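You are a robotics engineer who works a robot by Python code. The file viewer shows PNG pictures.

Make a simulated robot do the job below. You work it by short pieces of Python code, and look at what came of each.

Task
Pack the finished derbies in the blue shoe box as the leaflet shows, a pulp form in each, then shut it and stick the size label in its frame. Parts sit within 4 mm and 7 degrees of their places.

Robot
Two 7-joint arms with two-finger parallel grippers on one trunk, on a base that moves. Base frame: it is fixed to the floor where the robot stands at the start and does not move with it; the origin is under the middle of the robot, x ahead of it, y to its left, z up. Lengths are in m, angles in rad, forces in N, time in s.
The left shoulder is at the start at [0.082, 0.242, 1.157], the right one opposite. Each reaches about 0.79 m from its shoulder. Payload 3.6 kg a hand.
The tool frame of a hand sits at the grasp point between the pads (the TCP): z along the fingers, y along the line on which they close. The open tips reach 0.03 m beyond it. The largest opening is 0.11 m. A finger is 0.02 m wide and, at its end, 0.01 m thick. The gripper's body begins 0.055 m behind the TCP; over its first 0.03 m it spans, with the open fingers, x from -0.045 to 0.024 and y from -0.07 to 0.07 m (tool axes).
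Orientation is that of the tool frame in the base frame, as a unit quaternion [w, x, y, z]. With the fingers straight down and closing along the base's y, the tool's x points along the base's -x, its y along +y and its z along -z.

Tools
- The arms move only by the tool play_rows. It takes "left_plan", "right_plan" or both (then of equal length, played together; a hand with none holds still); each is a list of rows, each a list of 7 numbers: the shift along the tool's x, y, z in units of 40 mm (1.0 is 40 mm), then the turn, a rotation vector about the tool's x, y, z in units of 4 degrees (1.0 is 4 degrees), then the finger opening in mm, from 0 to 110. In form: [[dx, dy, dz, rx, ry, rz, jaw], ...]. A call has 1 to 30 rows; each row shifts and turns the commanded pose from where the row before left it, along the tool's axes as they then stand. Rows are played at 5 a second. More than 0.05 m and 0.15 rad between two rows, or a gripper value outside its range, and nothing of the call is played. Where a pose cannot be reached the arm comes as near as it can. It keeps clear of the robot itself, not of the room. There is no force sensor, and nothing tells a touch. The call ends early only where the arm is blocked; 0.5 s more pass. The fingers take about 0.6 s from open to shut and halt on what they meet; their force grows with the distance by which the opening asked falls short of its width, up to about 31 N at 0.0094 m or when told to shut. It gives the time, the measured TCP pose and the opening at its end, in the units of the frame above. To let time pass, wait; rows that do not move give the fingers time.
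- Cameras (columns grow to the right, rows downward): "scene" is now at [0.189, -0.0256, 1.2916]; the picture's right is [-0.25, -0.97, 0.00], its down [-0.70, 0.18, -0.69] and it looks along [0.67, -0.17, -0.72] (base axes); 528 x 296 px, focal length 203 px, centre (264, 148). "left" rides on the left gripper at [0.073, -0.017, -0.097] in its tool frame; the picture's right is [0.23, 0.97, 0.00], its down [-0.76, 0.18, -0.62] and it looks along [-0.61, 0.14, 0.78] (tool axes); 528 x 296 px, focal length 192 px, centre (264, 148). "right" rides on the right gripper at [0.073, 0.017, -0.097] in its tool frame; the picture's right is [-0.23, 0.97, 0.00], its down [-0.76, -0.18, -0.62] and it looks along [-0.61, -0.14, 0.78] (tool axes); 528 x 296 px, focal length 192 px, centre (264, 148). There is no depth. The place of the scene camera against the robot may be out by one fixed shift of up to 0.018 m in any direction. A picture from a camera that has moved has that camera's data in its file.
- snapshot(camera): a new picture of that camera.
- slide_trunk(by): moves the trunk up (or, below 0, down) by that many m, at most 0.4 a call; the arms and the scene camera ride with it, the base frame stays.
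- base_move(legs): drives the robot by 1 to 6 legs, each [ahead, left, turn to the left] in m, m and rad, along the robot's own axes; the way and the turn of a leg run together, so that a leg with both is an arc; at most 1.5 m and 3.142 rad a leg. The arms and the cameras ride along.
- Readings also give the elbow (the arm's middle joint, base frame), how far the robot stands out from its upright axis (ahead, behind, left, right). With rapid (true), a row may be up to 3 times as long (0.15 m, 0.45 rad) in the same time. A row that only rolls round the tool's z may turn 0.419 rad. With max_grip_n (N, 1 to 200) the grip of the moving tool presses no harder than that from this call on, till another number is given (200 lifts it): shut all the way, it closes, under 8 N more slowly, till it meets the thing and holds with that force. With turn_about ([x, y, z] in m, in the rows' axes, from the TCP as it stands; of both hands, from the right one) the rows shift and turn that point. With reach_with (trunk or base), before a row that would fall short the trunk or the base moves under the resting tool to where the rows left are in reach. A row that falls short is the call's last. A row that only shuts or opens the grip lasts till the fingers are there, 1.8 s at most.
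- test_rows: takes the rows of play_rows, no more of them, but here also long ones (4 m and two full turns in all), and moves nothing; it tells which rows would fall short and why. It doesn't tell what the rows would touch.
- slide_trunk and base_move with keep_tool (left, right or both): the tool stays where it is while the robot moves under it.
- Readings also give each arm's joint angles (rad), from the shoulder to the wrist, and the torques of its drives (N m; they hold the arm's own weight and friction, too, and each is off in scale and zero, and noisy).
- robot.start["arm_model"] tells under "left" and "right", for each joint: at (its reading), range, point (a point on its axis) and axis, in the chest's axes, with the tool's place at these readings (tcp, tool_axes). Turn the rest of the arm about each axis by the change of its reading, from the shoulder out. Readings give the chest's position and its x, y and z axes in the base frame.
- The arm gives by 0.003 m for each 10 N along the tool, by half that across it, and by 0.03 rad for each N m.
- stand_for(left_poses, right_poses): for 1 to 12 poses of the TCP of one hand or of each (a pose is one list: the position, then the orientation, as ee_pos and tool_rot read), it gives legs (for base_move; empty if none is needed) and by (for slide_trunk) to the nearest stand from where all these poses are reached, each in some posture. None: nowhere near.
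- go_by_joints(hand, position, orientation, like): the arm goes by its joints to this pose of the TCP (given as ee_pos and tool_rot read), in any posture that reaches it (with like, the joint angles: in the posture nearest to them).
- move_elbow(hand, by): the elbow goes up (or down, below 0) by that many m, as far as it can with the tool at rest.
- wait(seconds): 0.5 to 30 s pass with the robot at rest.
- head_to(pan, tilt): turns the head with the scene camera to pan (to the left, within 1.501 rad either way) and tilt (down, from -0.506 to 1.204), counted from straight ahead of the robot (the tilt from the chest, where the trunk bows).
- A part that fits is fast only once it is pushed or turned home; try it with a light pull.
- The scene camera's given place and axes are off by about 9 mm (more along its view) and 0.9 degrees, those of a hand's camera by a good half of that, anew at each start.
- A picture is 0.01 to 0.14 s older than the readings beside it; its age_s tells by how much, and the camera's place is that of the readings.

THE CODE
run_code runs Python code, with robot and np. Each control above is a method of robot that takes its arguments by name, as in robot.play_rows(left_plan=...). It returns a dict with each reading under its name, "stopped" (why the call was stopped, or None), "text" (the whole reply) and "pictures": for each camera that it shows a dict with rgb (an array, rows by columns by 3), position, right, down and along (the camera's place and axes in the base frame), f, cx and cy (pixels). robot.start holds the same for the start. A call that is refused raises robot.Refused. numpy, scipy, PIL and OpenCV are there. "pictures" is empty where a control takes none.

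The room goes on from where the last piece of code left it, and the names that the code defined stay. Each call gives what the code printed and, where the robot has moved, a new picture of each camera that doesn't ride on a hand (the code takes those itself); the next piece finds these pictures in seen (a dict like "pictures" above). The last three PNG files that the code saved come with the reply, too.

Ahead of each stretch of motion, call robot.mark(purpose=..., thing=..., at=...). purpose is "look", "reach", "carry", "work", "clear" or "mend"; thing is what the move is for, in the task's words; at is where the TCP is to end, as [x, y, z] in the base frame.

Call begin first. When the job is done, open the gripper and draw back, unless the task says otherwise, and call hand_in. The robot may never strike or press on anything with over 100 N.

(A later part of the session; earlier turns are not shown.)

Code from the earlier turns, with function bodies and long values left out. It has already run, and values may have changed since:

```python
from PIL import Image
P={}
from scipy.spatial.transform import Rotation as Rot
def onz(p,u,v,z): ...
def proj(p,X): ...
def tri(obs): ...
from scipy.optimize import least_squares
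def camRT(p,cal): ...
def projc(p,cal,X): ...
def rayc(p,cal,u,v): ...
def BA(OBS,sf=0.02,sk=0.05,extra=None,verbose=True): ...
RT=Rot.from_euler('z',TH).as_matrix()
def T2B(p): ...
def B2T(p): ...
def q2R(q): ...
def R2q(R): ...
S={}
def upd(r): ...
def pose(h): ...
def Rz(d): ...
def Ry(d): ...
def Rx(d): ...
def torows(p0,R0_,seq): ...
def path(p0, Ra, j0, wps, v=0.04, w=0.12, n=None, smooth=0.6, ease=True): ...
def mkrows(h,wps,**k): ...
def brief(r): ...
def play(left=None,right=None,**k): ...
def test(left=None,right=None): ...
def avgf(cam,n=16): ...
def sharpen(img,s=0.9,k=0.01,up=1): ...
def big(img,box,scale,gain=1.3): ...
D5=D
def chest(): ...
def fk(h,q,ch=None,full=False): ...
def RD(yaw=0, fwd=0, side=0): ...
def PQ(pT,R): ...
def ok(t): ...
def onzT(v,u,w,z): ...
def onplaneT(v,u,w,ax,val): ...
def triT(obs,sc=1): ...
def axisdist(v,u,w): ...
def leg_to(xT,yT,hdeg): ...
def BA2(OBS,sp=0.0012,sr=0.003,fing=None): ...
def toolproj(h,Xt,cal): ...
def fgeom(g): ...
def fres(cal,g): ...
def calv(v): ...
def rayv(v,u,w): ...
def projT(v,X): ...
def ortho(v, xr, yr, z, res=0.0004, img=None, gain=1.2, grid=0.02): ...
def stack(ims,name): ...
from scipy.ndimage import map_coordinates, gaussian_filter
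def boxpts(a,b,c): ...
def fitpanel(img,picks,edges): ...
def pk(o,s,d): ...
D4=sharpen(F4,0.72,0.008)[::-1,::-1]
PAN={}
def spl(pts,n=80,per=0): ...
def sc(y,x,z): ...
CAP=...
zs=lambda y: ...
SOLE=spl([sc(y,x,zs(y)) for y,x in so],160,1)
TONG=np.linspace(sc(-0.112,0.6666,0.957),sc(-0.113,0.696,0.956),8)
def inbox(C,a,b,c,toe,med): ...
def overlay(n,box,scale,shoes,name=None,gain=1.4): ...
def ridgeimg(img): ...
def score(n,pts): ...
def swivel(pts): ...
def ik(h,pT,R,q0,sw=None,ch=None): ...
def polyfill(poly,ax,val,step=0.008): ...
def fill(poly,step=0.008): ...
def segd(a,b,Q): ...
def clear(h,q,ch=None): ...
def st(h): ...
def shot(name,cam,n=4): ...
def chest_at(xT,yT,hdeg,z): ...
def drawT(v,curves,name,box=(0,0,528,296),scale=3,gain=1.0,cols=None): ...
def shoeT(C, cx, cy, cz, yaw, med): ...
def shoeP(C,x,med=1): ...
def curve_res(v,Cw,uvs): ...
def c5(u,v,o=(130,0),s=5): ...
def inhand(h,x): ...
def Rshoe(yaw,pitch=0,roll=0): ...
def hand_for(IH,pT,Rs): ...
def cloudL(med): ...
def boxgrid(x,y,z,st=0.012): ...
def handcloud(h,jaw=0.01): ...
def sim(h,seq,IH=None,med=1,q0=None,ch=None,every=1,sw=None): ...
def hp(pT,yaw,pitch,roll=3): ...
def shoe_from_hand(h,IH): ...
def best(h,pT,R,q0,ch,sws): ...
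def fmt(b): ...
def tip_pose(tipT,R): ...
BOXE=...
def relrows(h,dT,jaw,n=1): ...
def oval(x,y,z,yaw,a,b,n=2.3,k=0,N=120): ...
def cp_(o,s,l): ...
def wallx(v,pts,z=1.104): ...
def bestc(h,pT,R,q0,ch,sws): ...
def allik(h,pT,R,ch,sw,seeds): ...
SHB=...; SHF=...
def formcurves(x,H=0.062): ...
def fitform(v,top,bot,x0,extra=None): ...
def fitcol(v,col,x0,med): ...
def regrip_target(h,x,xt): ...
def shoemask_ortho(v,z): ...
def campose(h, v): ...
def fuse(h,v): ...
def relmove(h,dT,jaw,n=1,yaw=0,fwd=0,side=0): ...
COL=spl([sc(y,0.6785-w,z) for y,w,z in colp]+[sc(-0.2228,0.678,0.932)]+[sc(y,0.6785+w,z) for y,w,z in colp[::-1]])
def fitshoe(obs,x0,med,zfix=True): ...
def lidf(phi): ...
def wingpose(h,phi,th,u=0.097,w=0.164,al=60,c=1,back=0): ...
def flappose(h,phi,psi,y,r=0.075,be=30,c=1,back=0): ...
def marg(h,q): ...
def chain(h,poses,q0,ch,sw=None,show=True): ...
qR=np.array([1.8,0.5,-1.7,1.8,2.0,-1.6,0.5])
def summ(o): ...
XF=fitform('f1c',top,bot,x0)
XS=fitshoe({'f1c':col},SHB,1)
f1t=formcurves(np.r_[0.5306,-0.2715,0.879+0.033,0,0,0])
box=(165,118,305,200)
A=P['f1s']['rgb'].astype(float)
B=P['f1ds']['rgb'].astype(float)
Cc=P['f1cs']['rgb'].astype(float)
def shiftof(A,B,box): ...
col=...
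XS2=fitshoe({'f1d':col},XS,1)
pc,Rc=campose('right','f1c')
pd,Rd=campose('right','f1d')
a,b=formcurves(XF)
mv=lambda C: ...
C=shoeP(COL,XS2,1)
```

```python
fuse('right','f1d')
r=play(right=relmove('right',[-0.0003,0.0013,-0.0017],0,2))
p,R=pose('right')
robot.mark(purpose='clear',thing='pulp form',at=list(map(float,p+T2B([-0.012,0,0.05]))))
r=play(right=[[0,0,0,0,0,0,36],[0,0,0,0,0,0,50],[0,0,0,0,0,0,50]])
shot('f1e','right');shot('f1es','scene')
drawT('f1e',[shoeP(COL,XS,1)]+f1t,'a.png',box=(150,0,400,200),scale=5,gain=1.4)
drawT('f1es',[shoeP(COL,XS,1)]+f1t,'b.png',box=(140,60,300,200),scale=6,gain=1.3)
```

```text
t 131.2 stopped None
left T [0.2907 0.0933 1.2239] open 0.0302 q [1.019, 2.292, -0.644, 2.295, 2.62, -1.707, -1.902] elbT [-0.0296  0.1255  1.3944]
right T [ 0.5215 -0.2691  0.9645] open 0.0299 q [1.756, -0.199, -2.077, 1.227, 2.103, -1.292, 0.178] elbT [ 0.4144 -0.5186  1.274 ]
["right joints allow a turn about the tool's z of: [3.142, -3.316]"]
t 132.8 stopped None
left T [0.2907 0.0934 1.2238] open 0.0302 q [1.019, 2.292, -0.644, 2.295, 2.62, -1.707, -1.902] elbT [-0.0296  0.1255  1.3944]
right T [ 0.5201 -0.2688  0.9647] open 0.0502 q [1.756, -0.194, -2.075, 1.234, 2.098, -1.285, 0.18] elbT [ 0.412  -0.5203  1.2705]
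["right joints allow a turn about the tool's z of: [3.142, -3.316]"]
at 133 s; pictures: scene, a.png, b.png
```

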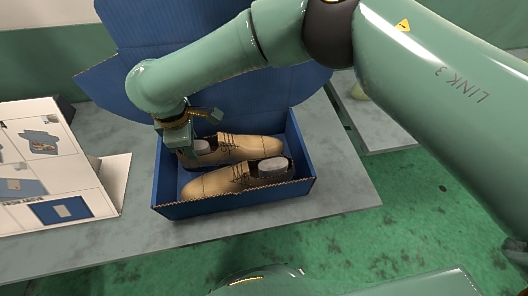

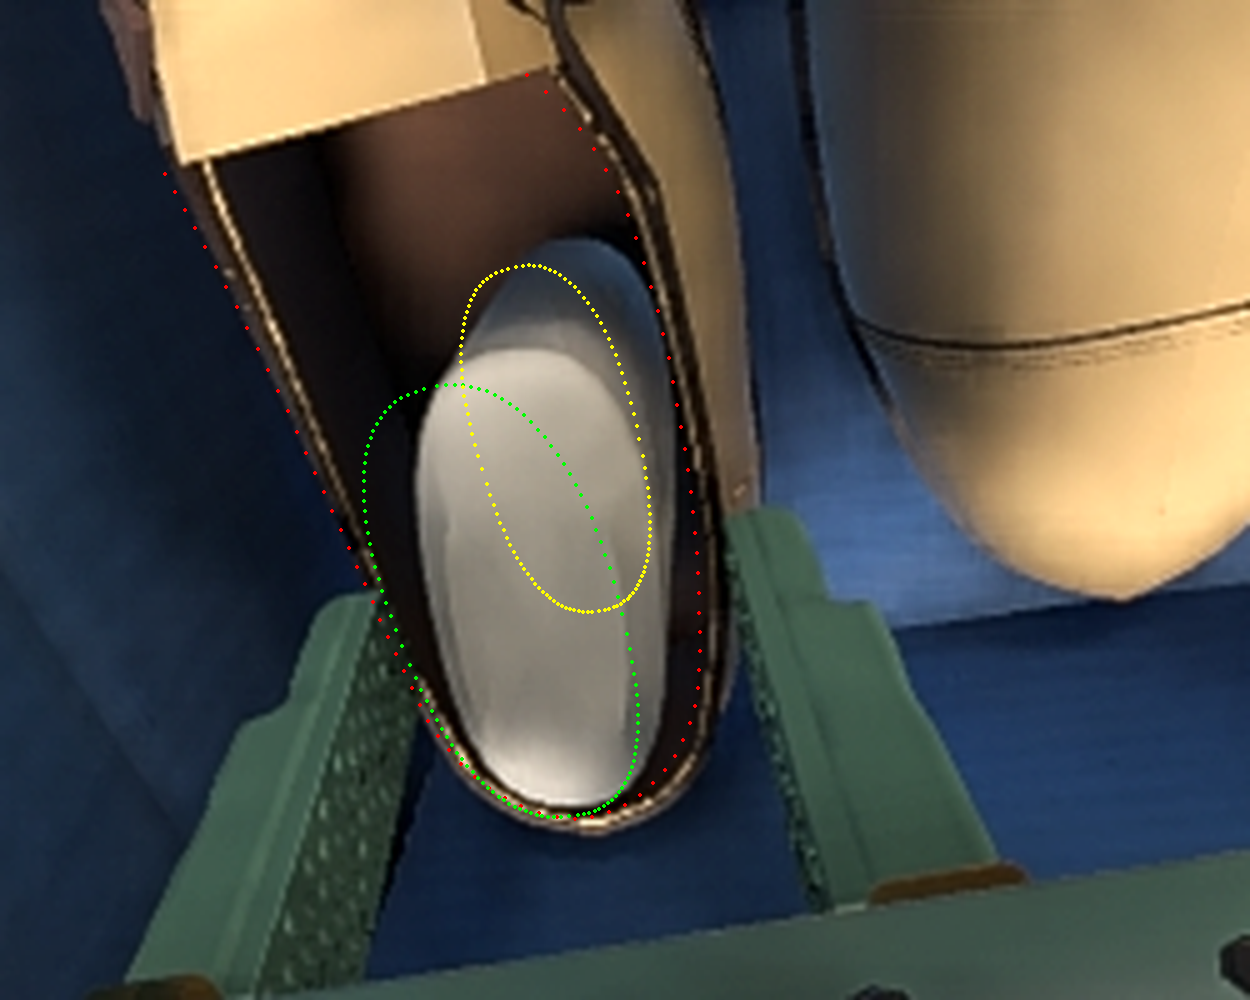

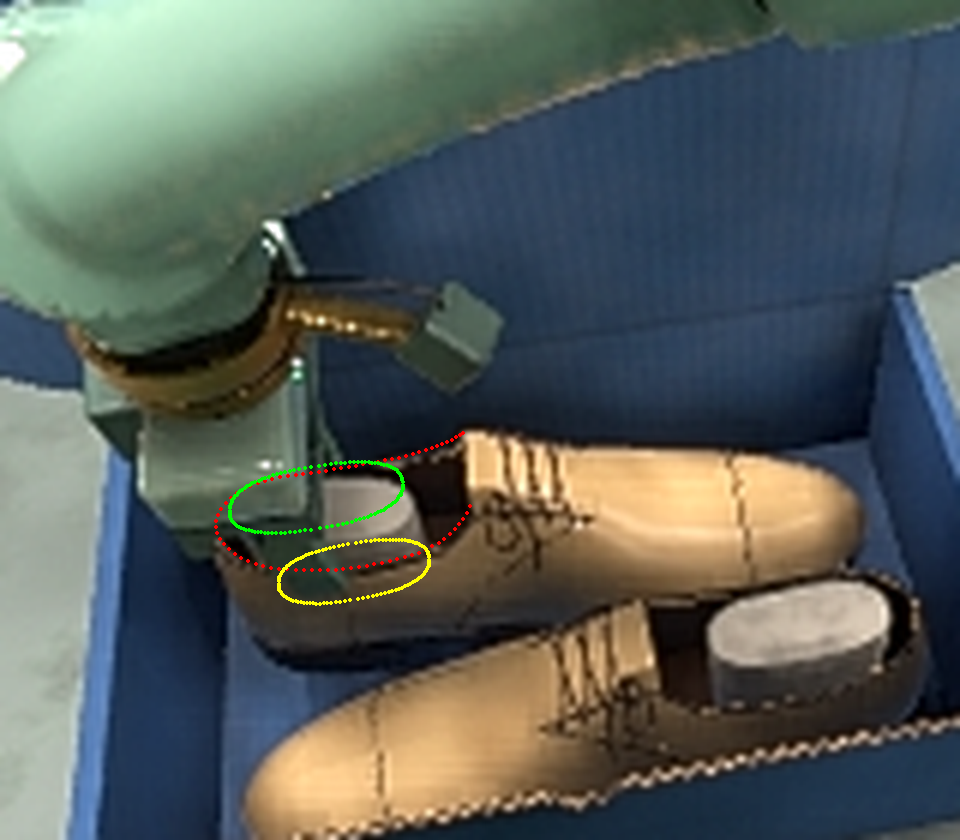

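```python
shot('f1e','right',8)
col=cp_((150,0),5,[(200,175),(235,270),(280,370),(325,470),(365,555),(420,690),(465,770),(520,815),(580,828),(640,815),(690,770),(712,690),(718,600),(712,500),(690,390),(665,280),(635,190),(595,115),(560,70)])
XS4=fitshoe({'f1e':col},XS,1)
top=cp_((150,0),5,[(416,480),(420,560),(440,660),(470,740),(520,795),(575,808),(620,795),(520,347),(470,358),(435,395),(570,358),(610,400)])
bot=cp_((150,0),5,[(580,236),(535,246),(500,282),(620,248),(650,290),(668,380),(675,480)])
XF2=fitform('f1e',top,bot,np.r_[0.527,-0.274,0.912,0,0,-0.1])
a,b=formcurves(XF2);print('top',a.mean(0),'bottom',b.mean(0))
drawT('f1e',[shoeP(COL,XS4,1),a,b,np.concatenate(BOXE)],'a.png',box=(150,0,400,200),scale=5,gain=1.8)
big(P['f1e']['rgb'].astype(float),(170,0,330,180),7,2.6).save('b.png')
C=shoeP(COL,XS4,1);print(C[:,1].max());
for yy in (-0.25,-0.27,-0.29): m=abs(C[:,1]-yy)<0.004;print(yy,C[m,0].min(),C[m,0].max(),(C[m,0].min()+C[m,0].max())/2)
print(B2T(campose('right','f1e')[0]))
```

```text
shoe [ 0.5216 -0.3674  0.8542] 179.0267268385953 [-2.2  0.1  0.6  0.3 -0.5  0.2  0.9  1.3  0.4  0.9  1.1 -0.1  0.6  0.6 -0.9 -1.3 -1.1 -0.1  1.5  1.6 -0.6]
form [ 0.524  -0.2753  0.9144] [-0.3389 -0.1375 -7.6746] [-0.3 -0.1  0.2  0.4  0.3  0.2  0.   0.1 -0.  -0.1  0.3 -0.2 -0.7 -0.3  1.8  0.4  0.8  0.   0.7  1.2 -0.  -0.  -0.9]
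top [ 0.524  -0.2749  0.9454] bottom [ 0.5241 -0.2752  0.8834]
-0.2257781785470731
-0.25 0.5035950842627899 0.552884674532901 0.5282398793978454
-0.27 0.5011335054226863 0.5549759779853377 0.528054741704012
-0.29 0.5003241508818201 0.5553946840278604 0.5278594174548403
[ 0.5216 -0.2692  0.9642]
at 133 s; pictures: a.png, b.png
```

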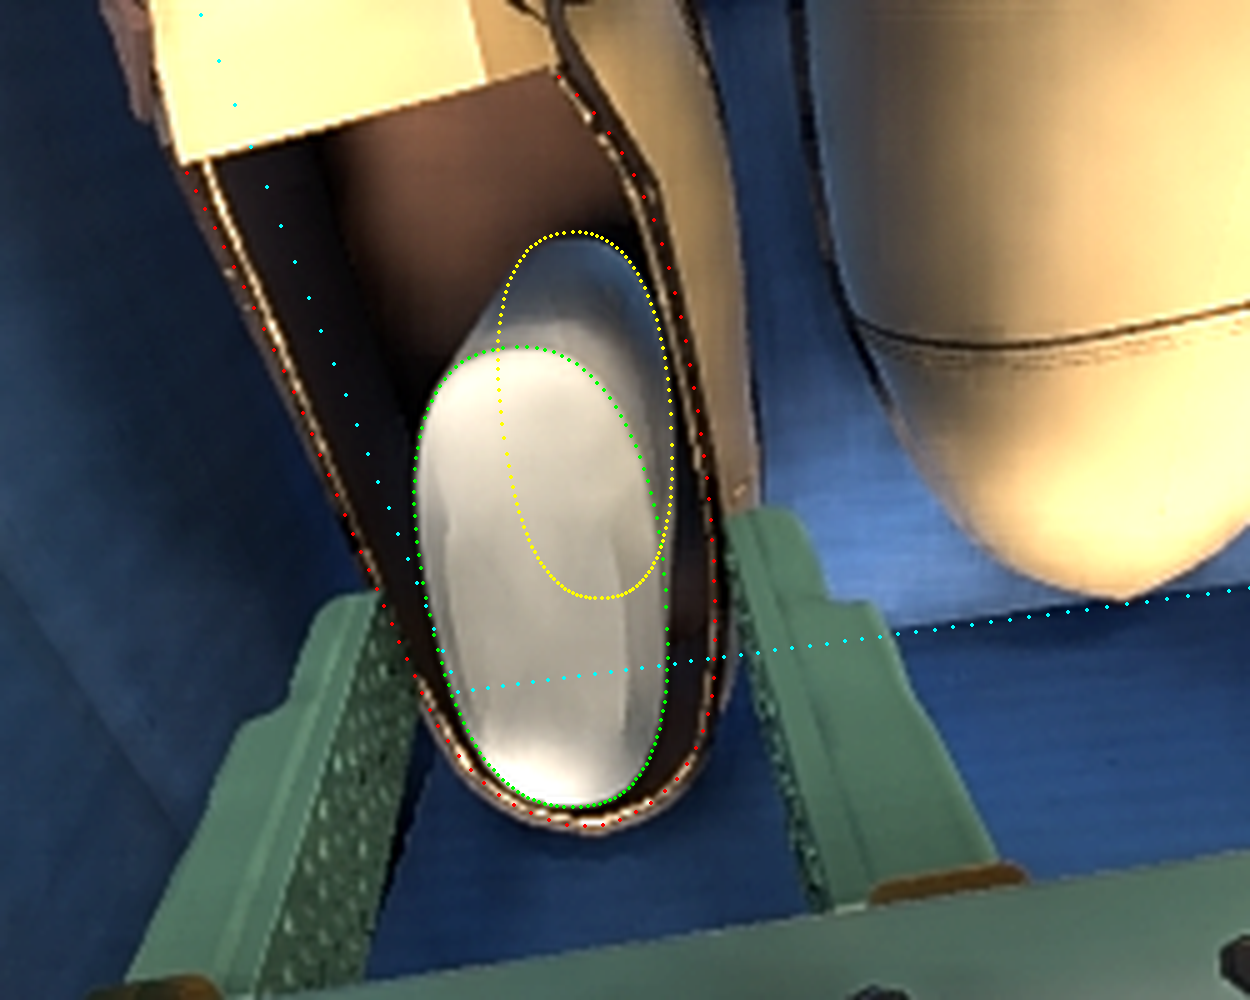

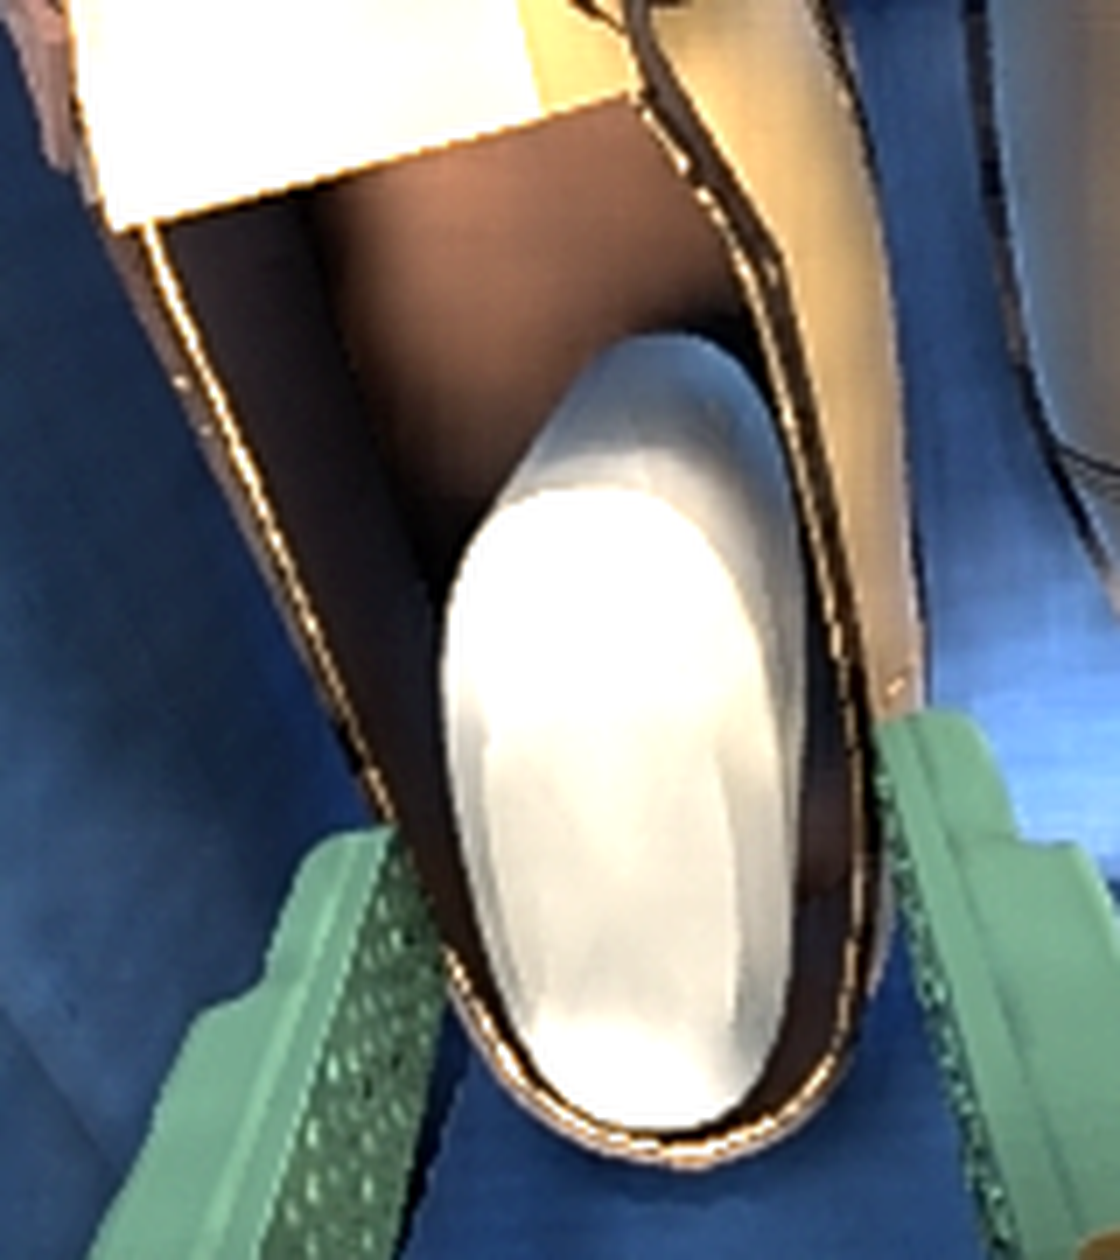

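```python
fuse('right','f1e');p,R=pose('right')
dcam=B2T(p)-B2T(campose('right','f1e')[0])
def gp(G,yaw,tl):
    R=RD(yaw,tl);return T2B(np.array(G)+dcam)-R@np.array([0,0,0.025]),R
p1,R1=gp([0.5243,-0.2742,0.9395],82.6,3)
p2,R2=gp([0.5278,-0.2708,0.9395],89.5,3)
sim('right',[(p1,R1,48),(p2,R2,48)])
robot.mark(purpose='mend',thing='pulp form',at=list(map(float,p2)))
rows=torows(p,R,path(p,R,50,[(p1,R1,46)],n=3,ease=False))
r=play(right=rows+[[0,0,0,0,0,0,0]],max_grip_n=8)
shot('f1f','right')
drawT('f1f',[shoeP(COL,XS4,1),a,b],'a.png',box=(150,0,400,200),scale=5,gain=1.5)
```

```text
0 [ 0.522 -0.274  0.965] e0.0 q[ 1.75 -0.19 -2.08  1.2   2.17 -1.31  0.25] sw-61 arm lid[0.169 0.07  0.063] leaf[0.503 0.218] hand 0.005 box 0.021 wall 0.282
 1 [ 0.526 -0.271  0.965] e0.0 q[ 1.73 -0.19 -2.05  1.17  2.17 -1.34  0.12] sw-63 arm lid[0.168 0.066 0.059] leaf[0.499 0.214] hand 0.003 box 0.019 wall 0.281
t 135.3 stopped None
left T [0.2906 0.0934 1.2238] open 0.0302 q [1.019, 2.292, -0.644, 2.295, 2.62, -1.707, -1.902] elbT [-0.0296  0.1255  1.3944]
right T [ 0.523  -0.2735  0.965 ] open 0.0299 q [1.747, -0.188, -2.07, 1.192, 2.176, -1.321, 0.25] elbT [ 0.4139 -0.5211  1.27  ]
["right joints allow a turn about the tool's z of: [2.967, -3.491]"]
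at 135 s; pictures: scene, a.png
```

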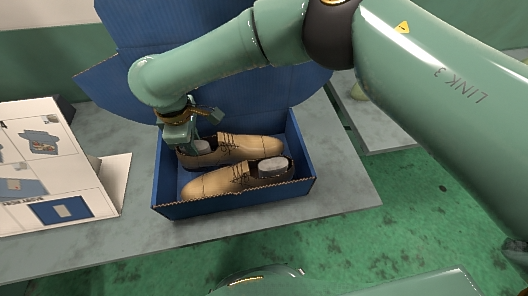

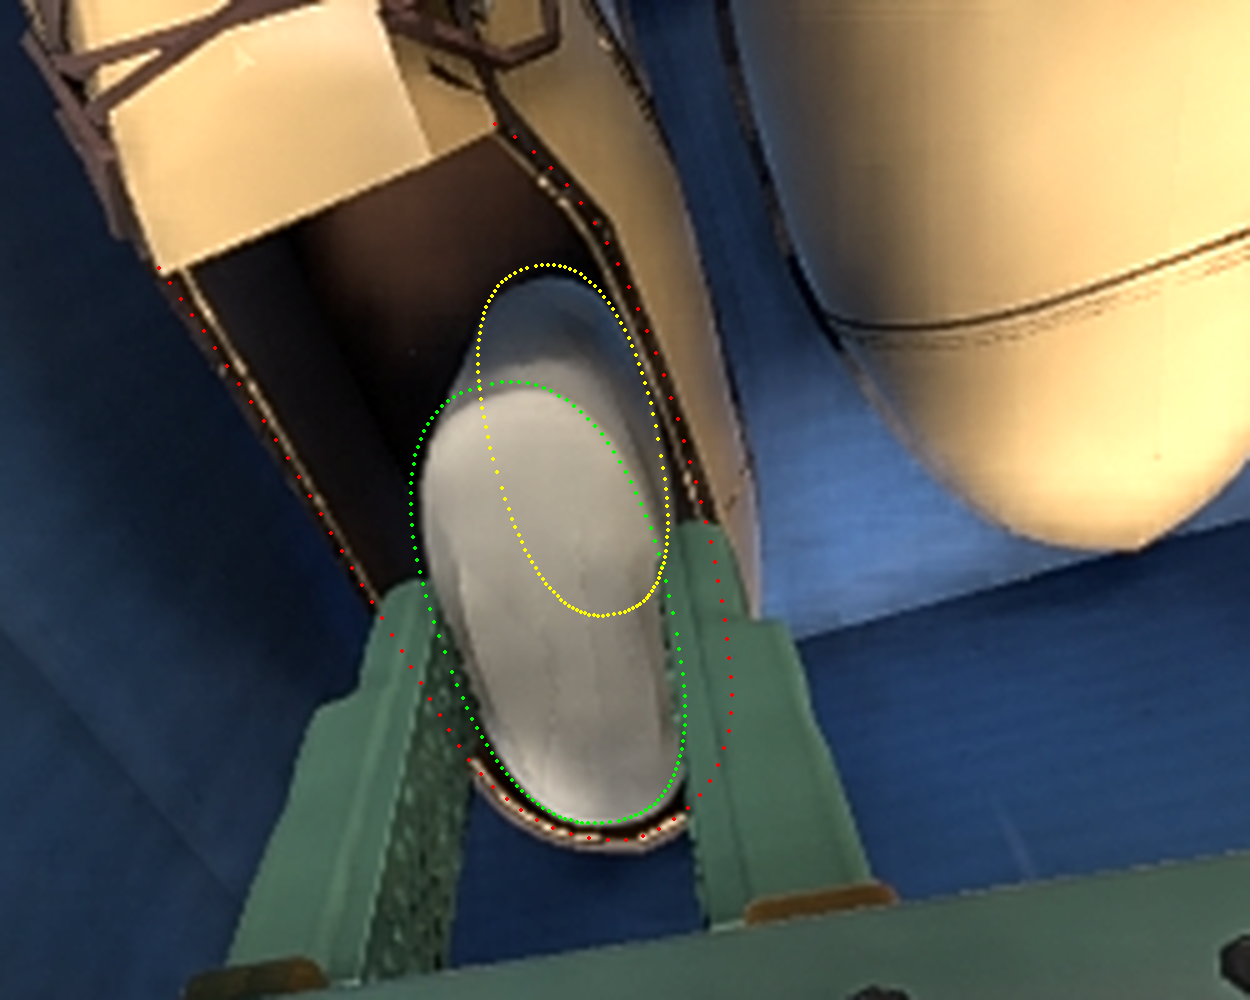

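```python
p,R=pose('right');G=p+R@np.array([0,0,0.025])
Rv=Rz(7.0);R2=Rv@R;G2=G+T2B([0.0036,0.003,0]);p2=G2-R2@np.array([0,0,0.025])
up=np.array([0,0,0.0017])
rows=torows(p,R,[(p+up,R,0),((p+p2)/2+up,Rz(3.5)@R,0),(p2+up,R2,0),(p2+up*0.3,R2,0),(p2-up*0.2,R2,0)])
r=play(right=rows)
shot('f1g','right',6)
f1t=formcurves(np.r_[0.528,-0.271,0.9135,0,0,np.radians(-0.5)])
drawT('f1g',[shoeP(COL,XS4,1)]+f1t,'a.png',box=(150,0,400,200),scale=5,gain=1.5)
print(B2T(campose('right','f1g')[0]))
```

```text
t 136.5 stopped None
left T [0.2907 0.0934 1.2239] open 0.0302 q [1.019, 2.292, -0.644, 2.295, 2.62, -1.707, -1.902] elbT [-0.0296  0.1255  1.3944]
right T [ 0.5278 -0.2711  0.9643] open 0.0299 q [1.723, -0.188, -2.04, 1.161, 2.162, -1.349, 0.122] elbT [ 0.4125 -0.5201  1.2597]
["right joints allow a turn about the tool's z of: [3.142, -3.316]"]
[ 0.5267 -0.2713  0.9645]
at 137 s; pictures: scene, a.png
```

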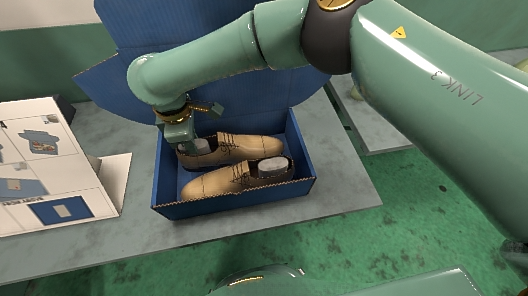

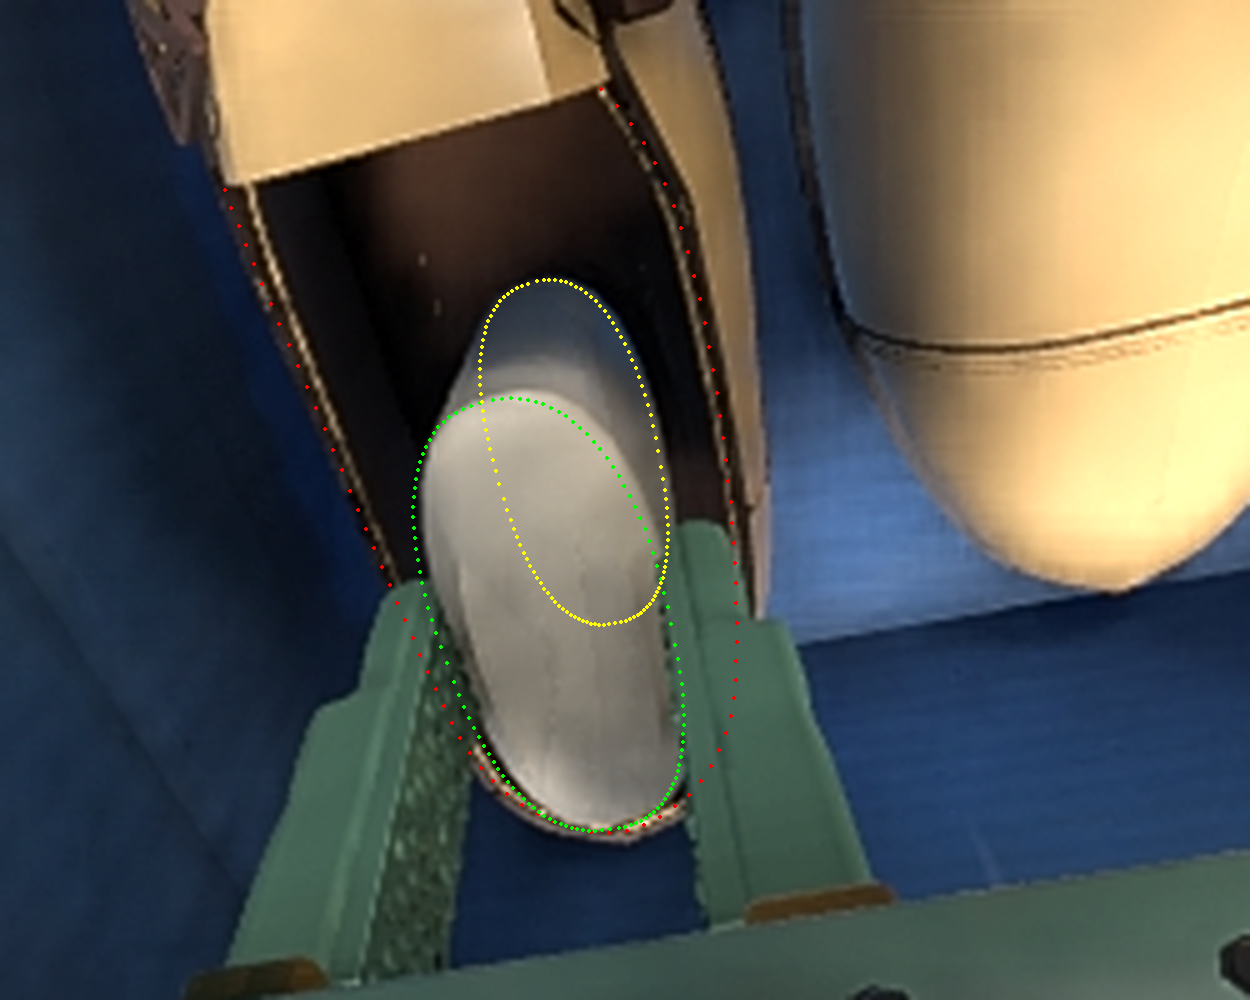

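```python
p,R=pose('right')
robot.mark(purpose='clear',thing='pulp form',at=list(map(float,p+T2B([-0.02,0,0.08]))))
r=play(right=[[0,0,0,0,0,0,46]])
shot('f1h','right',6)
drawT('f1h',[shoeP(COL,XS4,1)]+f1t,'a.png',box=(150,0,400,200),scale=5,gain=1.5)
print(B2T(campose('right','f1h')[0]))
print(D4.shape,D5.shape,list(PAN.keys()))
Image.fromarray(np.clip(D5,0,255).astype(np.uint8)).save('b.png')
```

```text
t 137.1 stopped None
left T [0.2907 0.0933 1.2239] open 0.0302 q [1.019, 2.292, -0.644, 2.295, 2.62, -1.707, -1.902] elbT [-0.0296  0.1255  1.3944]
right T [ 0.5261 -0.2718  0.9642] open 0.0458 q [1.723, -0.19, -2.042, 1.162, 2.162, -1.349, 0.124] elbT [ 0.4125 -0.5201  1.2597]
["right joints allow a turn about the tool's z of: [3.142, -3.316]"]
[ 0.525  -0.2703  0.9642]
(296, 528, 3) (296, 528, 3) ['2', '3', '4', '5']
at 137 s; pictures: scene, a.png, b.png
```

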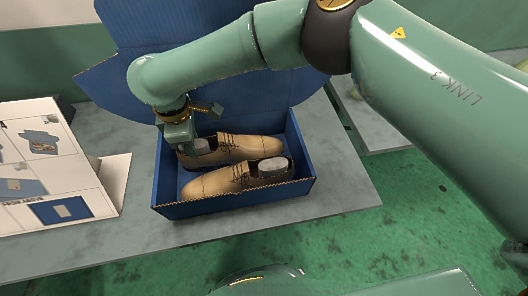

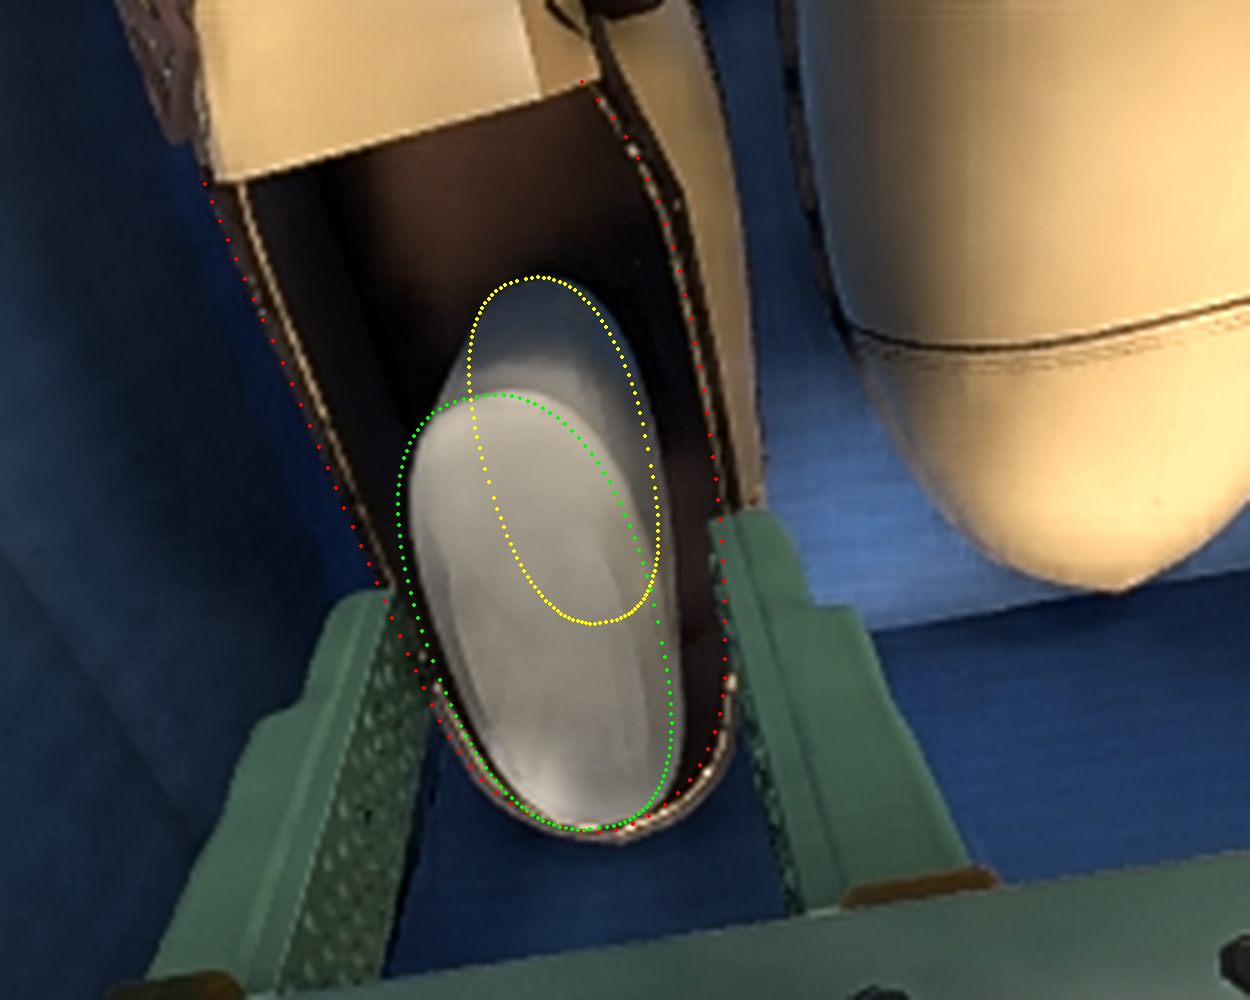

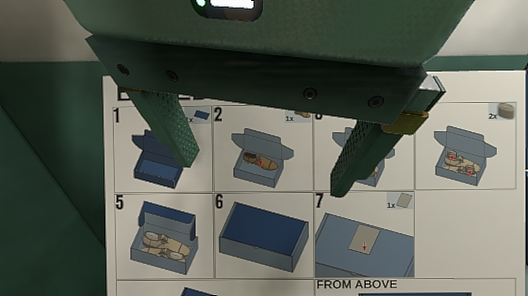

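```python
x,y,hd=S['robot x, y, heading'];xb,yb=B2T([x,y,0])[:2]
q=np.array(S['right_joint angles'])
for z in (1.257,1.32,1.38):
  ch=chest_at(xb,yb,0,z)
  for be in (15,35,50):
    for c in (1,-1):
      for yy in (-0.42,-0.50):
        o=chain('right',[flappose('right',90,t,yy,0.085,be,c) for t in (0,20,40,60,80,100,120)],qR,ch,-70,False)
        if max(a[1] for a in o)<0.5: print(z,be,c,yy,summ(o),'q6',[round(a[0][5],1) for a in o][::2],'q5',[round(a[0][4],1) for a in o][::2])
```

```text
1.257 50 1 -0.42 emax 0.1 mmin 0.02 q4max 2.41 q2max 0.98 q7 -0.6..0.7 sw [-81, -82, -99, -100] q6 [np.float64(-1.2), np.float64(-0.6), np.float64(-0.6), np.float64(-0.6)] q5 [np.float64(2.8), np.float64(1.7), np.float64(0.3), np.float64(-1.4)]
1.257 50 1 -0.5 emax 0.1 mmin 0.02 q4max 2.40 q2max 1.24 q7 -1.2..-0.5 sw [-91, -93, -98, -121] q6 [np.float64(-1.4), np.float64(-0.8), np.float64(-0.3), np.float64(0.3)] q5 [np.float64(2.8), np.float64(2.1), np.float64(0.6), np.float64(-0.1)]
1.257 50 -1 -0.42 emax 0.1 mmin 0.02 q4max 2.41 q2max 0.96 q7 2.4..3.0 sw [-81, -82, -102, -134] q6 [np.float64(-1.2), np.float64(-0.6), np.float64(-0.7), np.float64(0.1)] q5 [np.float64(2.8), np.float64(1.7), np.float64(0.4), np.float64(-0.6)]
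1.257 50 -1 -0.5 emax 0.1 mmin 0.02 q4max 2.40 q2max 1.24 q7 1.9..2.6 sw [-91, -93, -98, -121] q6 [np.float64(-1.4), np.float64(-0.8), np.float64(-0.3), np.float64(0.3)] q5 [np.float64(2.8), np.float64(2.1), np.float64(0.6), np.float64(-0.1)]
1.32 15 1 -0.42 emax 0.0 mmin 0.11 q4max 2.41 q2max 0.59 q7 -0.2..1.3 sw [-70, -73, -78, -70] q6 [np.float64(-1.6), np.float64(-1.3), np.float64(-2.0), np.float64(-2.3)] q5 [np.float64(2.6), np.float64(1.5), np.float64(0.5), np.float64(-0.2)]
1.32 35 1 -0.42 emax 0.0 mmin 0.10 q4max 2.40 q2max 0.84 q7 -0.5..0.9 sw [-70, -78, -89, -83] q6 [np.float64(-1.2), np.float64(-0.8), np.float64(-1.1), np.float64(-1.4)] q5 [np.float64(2.8), np.float64(1.4), np.float64(0.0), np.float64(-1.0)]
1.32 35 1 -0.5 emax 0.0 mmin 0.02 q4max 2.43 q2max 1.16 q7 -0.7..1.0 sw [-70, -79, -87, -81] q6 [np.float64(-1.3), np.float64(-0.7), np.float64(-0.8), np.float64(-1.2)] q5 [np.float64(2.8), np.float64(1.5), np.float64(-0.1), np.float64(-1.3)]
1.32 35 -1 -0.5 emax 0.0 mmin 0.02 q4max 2.43 q2max 1.12 q7 2.1..3.0 sw [-70, -79, -106, -154] q6 [np.float64(-1.3), np.float64(-0.7), np.float64(-0.7), np.float64(0.4)] q5 [np.float64(2.8), np.float64(1.5), np.float64(0.2), np.float64(-0.7)]
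1.32 50 1 -0.42 emax 0.0 mmin 0.02 q4max 2.30 q2max 0.95 q7 -1.0..-0.1 sw [-76, -82, -103, -142] q6 [np.float64(-1.1), np.float64(-0.5), np.float64(-0.5), np.float64(0.3)] q5 [np.float64(2.8), np.float64(1.5), np.float64(0.1), np.float64(-0.6)]
1.32 50 1 -0.5 emax 0.1 mmin 0.02 q4max 2.30 q2max 1.21 q7 -1.4..-0.7 sw [-84, -86, -101, -120] q6 [np.float64(-1.3), np.float64(-0.6), np.float64(-0.2), np.float64(0.5)] q5 [np.float64(2.8), np.float64(2.0), np.float64(0.5), np.float64(-0.1)]
1.32 50 -1 -0.42 emax 0.0 mmin 0.02 q4max 2.30 q2max 0.95 q7 2.1..3.0 sw [-76, -82, -104, -142] q6 [np.float64(-1.1), np.float64(-0.5), np.float64(-0.5), np.float64(0.3)] q5 [np.float64(2.8), np.float64(1.5), np.float64(0.2), np.float64(-0.6)]
1.32 50 -1 -0.5 emax 0.1 mmin 0.02 q4max 2.30 q2max 1.21 q7 1.7..2.5 sw [-84, -86, -101, -120] q6 [np.float64(-1.3), np.float64(-0.6), np.float64(-0.2), np.float64(0.5)] q5 [np.float64(2.8), np.float64(2.0), np.float64(0.5), np.float64(-0.1)]
1.38 15 1 -0.42 emax 0.0 mmin 0.20 q4max 2.31 q2max 0.58 q7 -0.3..1.3 sw [-70, -75, -81, -74] q6 [np.float64(-1.5), np.float64(-1.3), np.float64(-1.9), np.float64(-2.2)] q5 [np.float64(2.5), np.float64(1.3), np.float64(0.3), np.float64(-0.4)]
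1.38 15 1 -0.5 emax 0.0 mmin 0.10 q4max 2.41 q2max 0.90 q7 -0.4..1.2 sw [-70, -79, -82, -76] q6 [np.float64(-1.5), np.float64(-1.2), np.float64(-1.6), np.float64(-2.0)] q5 [np.float64(2.5), np.float64(1.3), np.float64(0.0), np.float64(-0.7)]
1.38 15 -1 -0.5 emax 0.0 mmin 0.02 q4max 2.41 q2max 0.71 q7 1.6..3.0 sw [-70, -175, -154, 174] q6 [np.float64(-1.5), np.float64(-2.7), np.float64(-1.0), np.float64(0.6)] q5 [np.float64(2.5), np.float64(1.4), np.float64(0.1), np.float64(-0.5)]
1.38 35 1 -0.42 emax 0.0 mmin 0.19 q4max 2.29 q2max 0.83 q7 -0.6..1.0 sw [-70, -81, -93, -87] q6 [np.float64(-1.1), np.float64(-0.8), np.float64(-1.0), np.float64(-1.4)] q5 [np.float64(2.7), np.float64(1.1), np.float64(-0.2), np.float64(-1.2)]
1.38 35 1 -0.5 emax 0.0 mmin 0.11 q4max 2.33 q2max 1.11 q7 -0.7..1.1 sw [-70, -81, -90, -85] q6 [np.float64(-1.2), np.float64(-0.7), np.float64(-0.7), np.float64(-1.2)] q5 [np.float64(2.7), np.float64(1.3), np.float64(-0.4), np.float64(-1.5)]
1.38 35 -1 -0.42 emax 0.0 mmin 0.02 q4max 2.29 q2max 0.68 q7 1.8..3.0 sw [-70, -121, -128, -170] q6 [np.float64(-1.1), np.float64(-1.4), np.float64(-0.8), np.float64(0.5)] q5 [np.float64(2.7), np.float64(1.3), np.float64(0.1), np.float64(-0.6)]
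1.38 35 -1 -0.5 emax 0.0 mmin 0.02 q4max 2.33 q2max 1.09 q7 1.9..3.0 sw [-70, -80, -108, -157] q6 [np.float64(-1.2), np.float64(-0.7), np.float64(-0.6), np.float64(0.6)] q5 [np.float64(2.7), np.float64(1.3), np.float64(-0.1), np.float64(-0.6)]
1.38 50 1 -0.42 emax 0.0 mmin 0.02 q4max 2.19 q2max 0.91 q7 -1.3..-0.3 sw [-73, -86, -111, -143] q6 [np.float64(-1.0), np.float64(-0.5), np.float64(-0.4), np.float64(0.5)] q5 [np.float64(2.8), np.float64(1.3), np.float64(0.1), np.float64(-0.5)]
1.38 50 1 -0.5 emax 0.0 mmin 0.02 q4max 2.19 q2max 1.16 q7 -1.6..-0.7 sw [-79, -80, -104, -116] q6 [np.float64(-1.2), np.float64(-0.4), np.float64(-0.1), np.float64(0.7)] q5 [np.float64(2.8), np.float64(1.9), np.float64(0.6), np.float64(0.0)]
1.38 50 -1 -0.42 emax 0.0 mmin 0.02 q4max 2.19 q2max 0.91 q7 1.8..2.9 sw [-73, -86, -111, -143] q6 [np.float64(-1.0), np.float64(-0.5), np.float64(-0.4), np.float64(0.5)] q5 [np.float64(2.8), np.float64(1.3), np.float64(0.1), np.float64(-0.5)]
1.38 50 -1 -0.5 emax 0.0 mmin 0.02 q4max 2.19 q2max 1.16 q7 1.5..2.4 sw [-79, -80, -104, -116] q6 [np.float64(-1.2), np.float64(-0.4), np.float64(-0.1), np.float64(0.7)] q5 [np.float64(2.8), np.float64(1.9), np.float64(0.6), np.float64(0.0)]
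at 137 s; pictures: none, as the robot has not moved
```

```python
fuse('right','f1h');p,R=pose('right')
wps=[(p+T2B([-0.001,0,0.028]),R,46),(T2B([0.495,-0.295,1.045]),RD(90,3),40),(T2B([0.465,-0.33,1.075]),RD(90,0),34)]
robot.mark(purpose='clear',thing='pulp form',at=list(map(float,wps[-1][0])))
r=play(right=mkrows('right',wps,v=0.03))
shot('both1','right',6)
robot.mark(purpose='reach',thing='front flap of the lid',at=list(map(float,T2B([0.582,-0.43,1.258]))))
r=upd(robot.slide_trunk(by=0.125));brief(r);print(S['chest position'],S['head pan, tilt'])
shot('both2','right',6);shot('both2s','scene',6)
cur=[shoeP(COL,SHF,-1),shoeP(CAP,SHF,-1),shoeP(COL,SHB,1),shoeP(CAP,SHB,1),np.concatenate(BOXE)]
drawT('both1',cur,'a.png',box=(110,0,390,210),scale=4,gain=1.3)
drawT('both2',cur,'b.png',box=(150,0,370,160),scale=5,gain=1.3)
```

```text
t 139.0 stopped None
left T [0.2907 0.0933 1.2239] open 0.0302 q [1.019, 2.299, -0.632, 2.288, 2.635, -1.714, -1.904] elbT [-0.0283  0.1226  1.3932]
right T [ 0.4664 -0.3299  1.0747] open 0.0338 q [2.051, 0.065, -1.965, 1.672, 2.342, -1.408, 0.29] elbT [ 0.407  -0.5968  1.3603]
["right joints allow a turn about the tool's z of: [3.142, -4.014]"]
t 141.1 stopped None
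left T [0.2901 0.0941 1.3486] open 0.0302 q [0.871, 2.234, -0.578, 2.251, 2.597, -1.695, -1.873] elbT [-0.0269  0.1344  1.5186]
right T [ 0.4651 -0.3311  1.1996] open 0.0338 q [1.829, 0.098, -1.817, 1.581, 2.278, -1.614, 0.34] elbT [ 0.3951 -0.6084  1.4458]
[0.1276, -0.3462, 1.3817] [-0.202, 1.0]
at 141 s; pictures: scene, a.png, b.png
```

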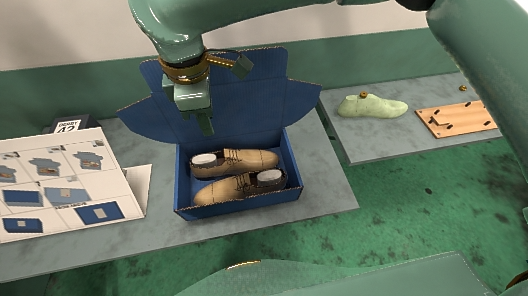

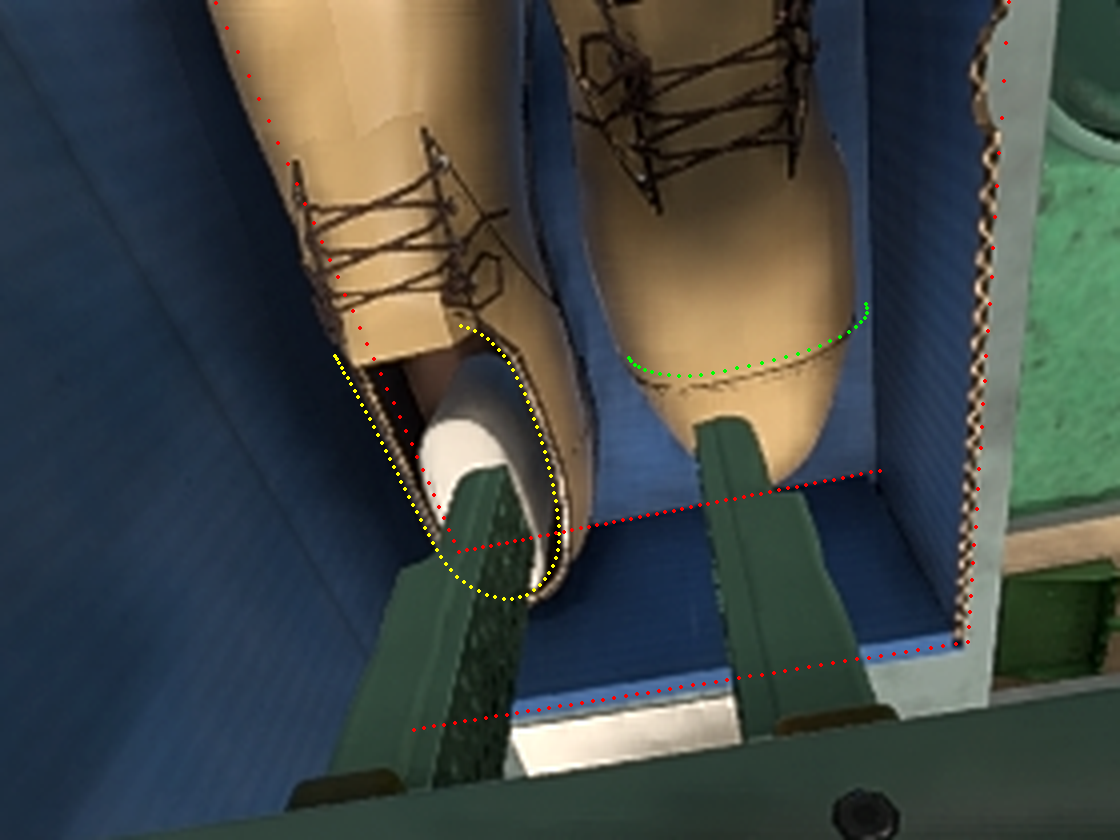

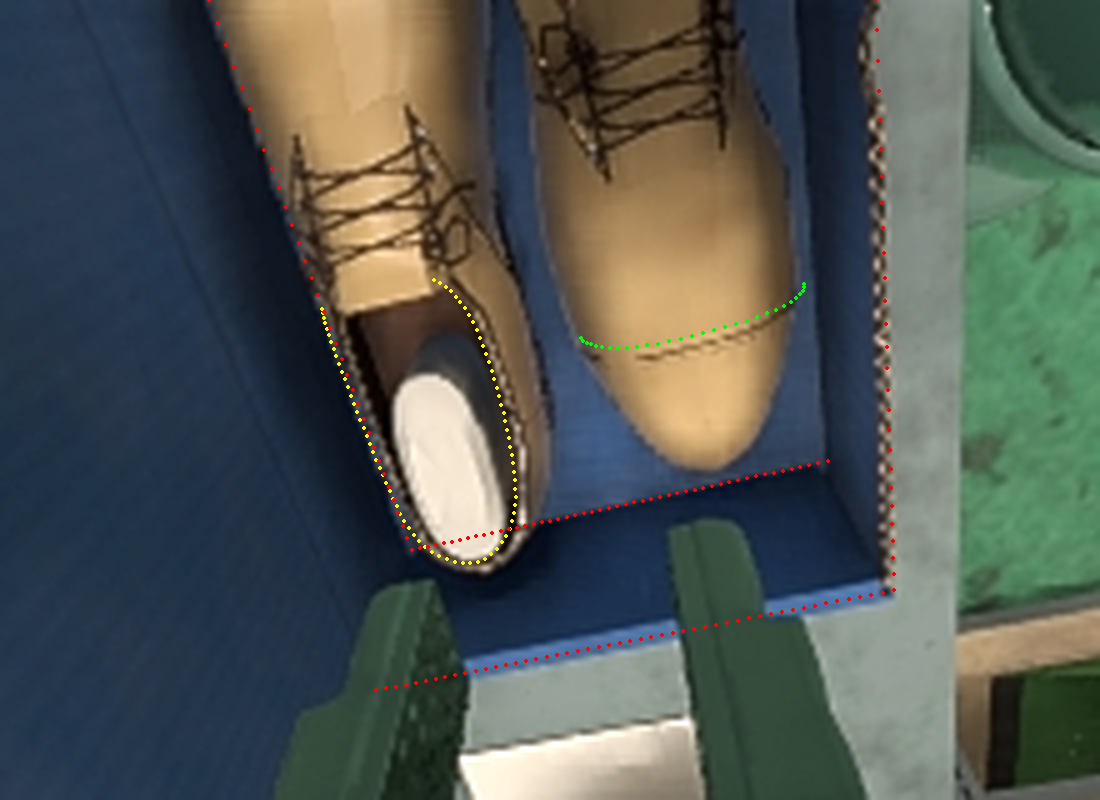

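```python
shot('both2s','scene',10)
cur=[shoeP(COL,SHF,-1),shoeP(CAP,SHF,-1),shoeP(COL,SHB,1),shoeP(CAP,SHB,1),np.concatenate(BOXE)]
a=drawT('both2s',cur,None,box=(168,135,308,225),scale=8,gain=1.3)
b=big(P['both2s']['rgb'].astype(float),(168,135,308,225),8,1.3)
stack([a,b],'a.png')
print({k:(type(v),np.shape(v) if not isinstance(v,(dict,tuple)) else None) for k,v in PAN.items()})
print('COL s range',COL[:,0].min(),COL[:,0].max(),'CAP',CAP[:,0].min(),CAP[:,0].max(),CAP[:,2].max(),'SOLE',SOLE[:,0].min(),SOLE[:,0].max(),SOLE[:,1].min(),SOLE[:,1].max(),SOLE[:,2].min(),SOLE[:,2].max()); print(TONG[[0,-1]])
```

```text
{'2': (<class 'tuple'>, None), '3': (<class 'tuple'>, None), '4': (<class 'tuple'>, None), '5': (<class 'tuple'>, None)}
COL s range -0.14172505403756785 -0.031999999999999994 CAP 0.08399999999999996 0.08400000000000002 0.04858949543811356 SOLE -0.15100201797226695 0.15162756918187642 -0.05152501790388891 0.05162310001762644 0.003939470889760705 0.02100015516955978
[[-0.031  -0.0169  0.107 ]
 [-0.032   0.0125  0.106 ]]
at 141 s; pictures: a.png
```

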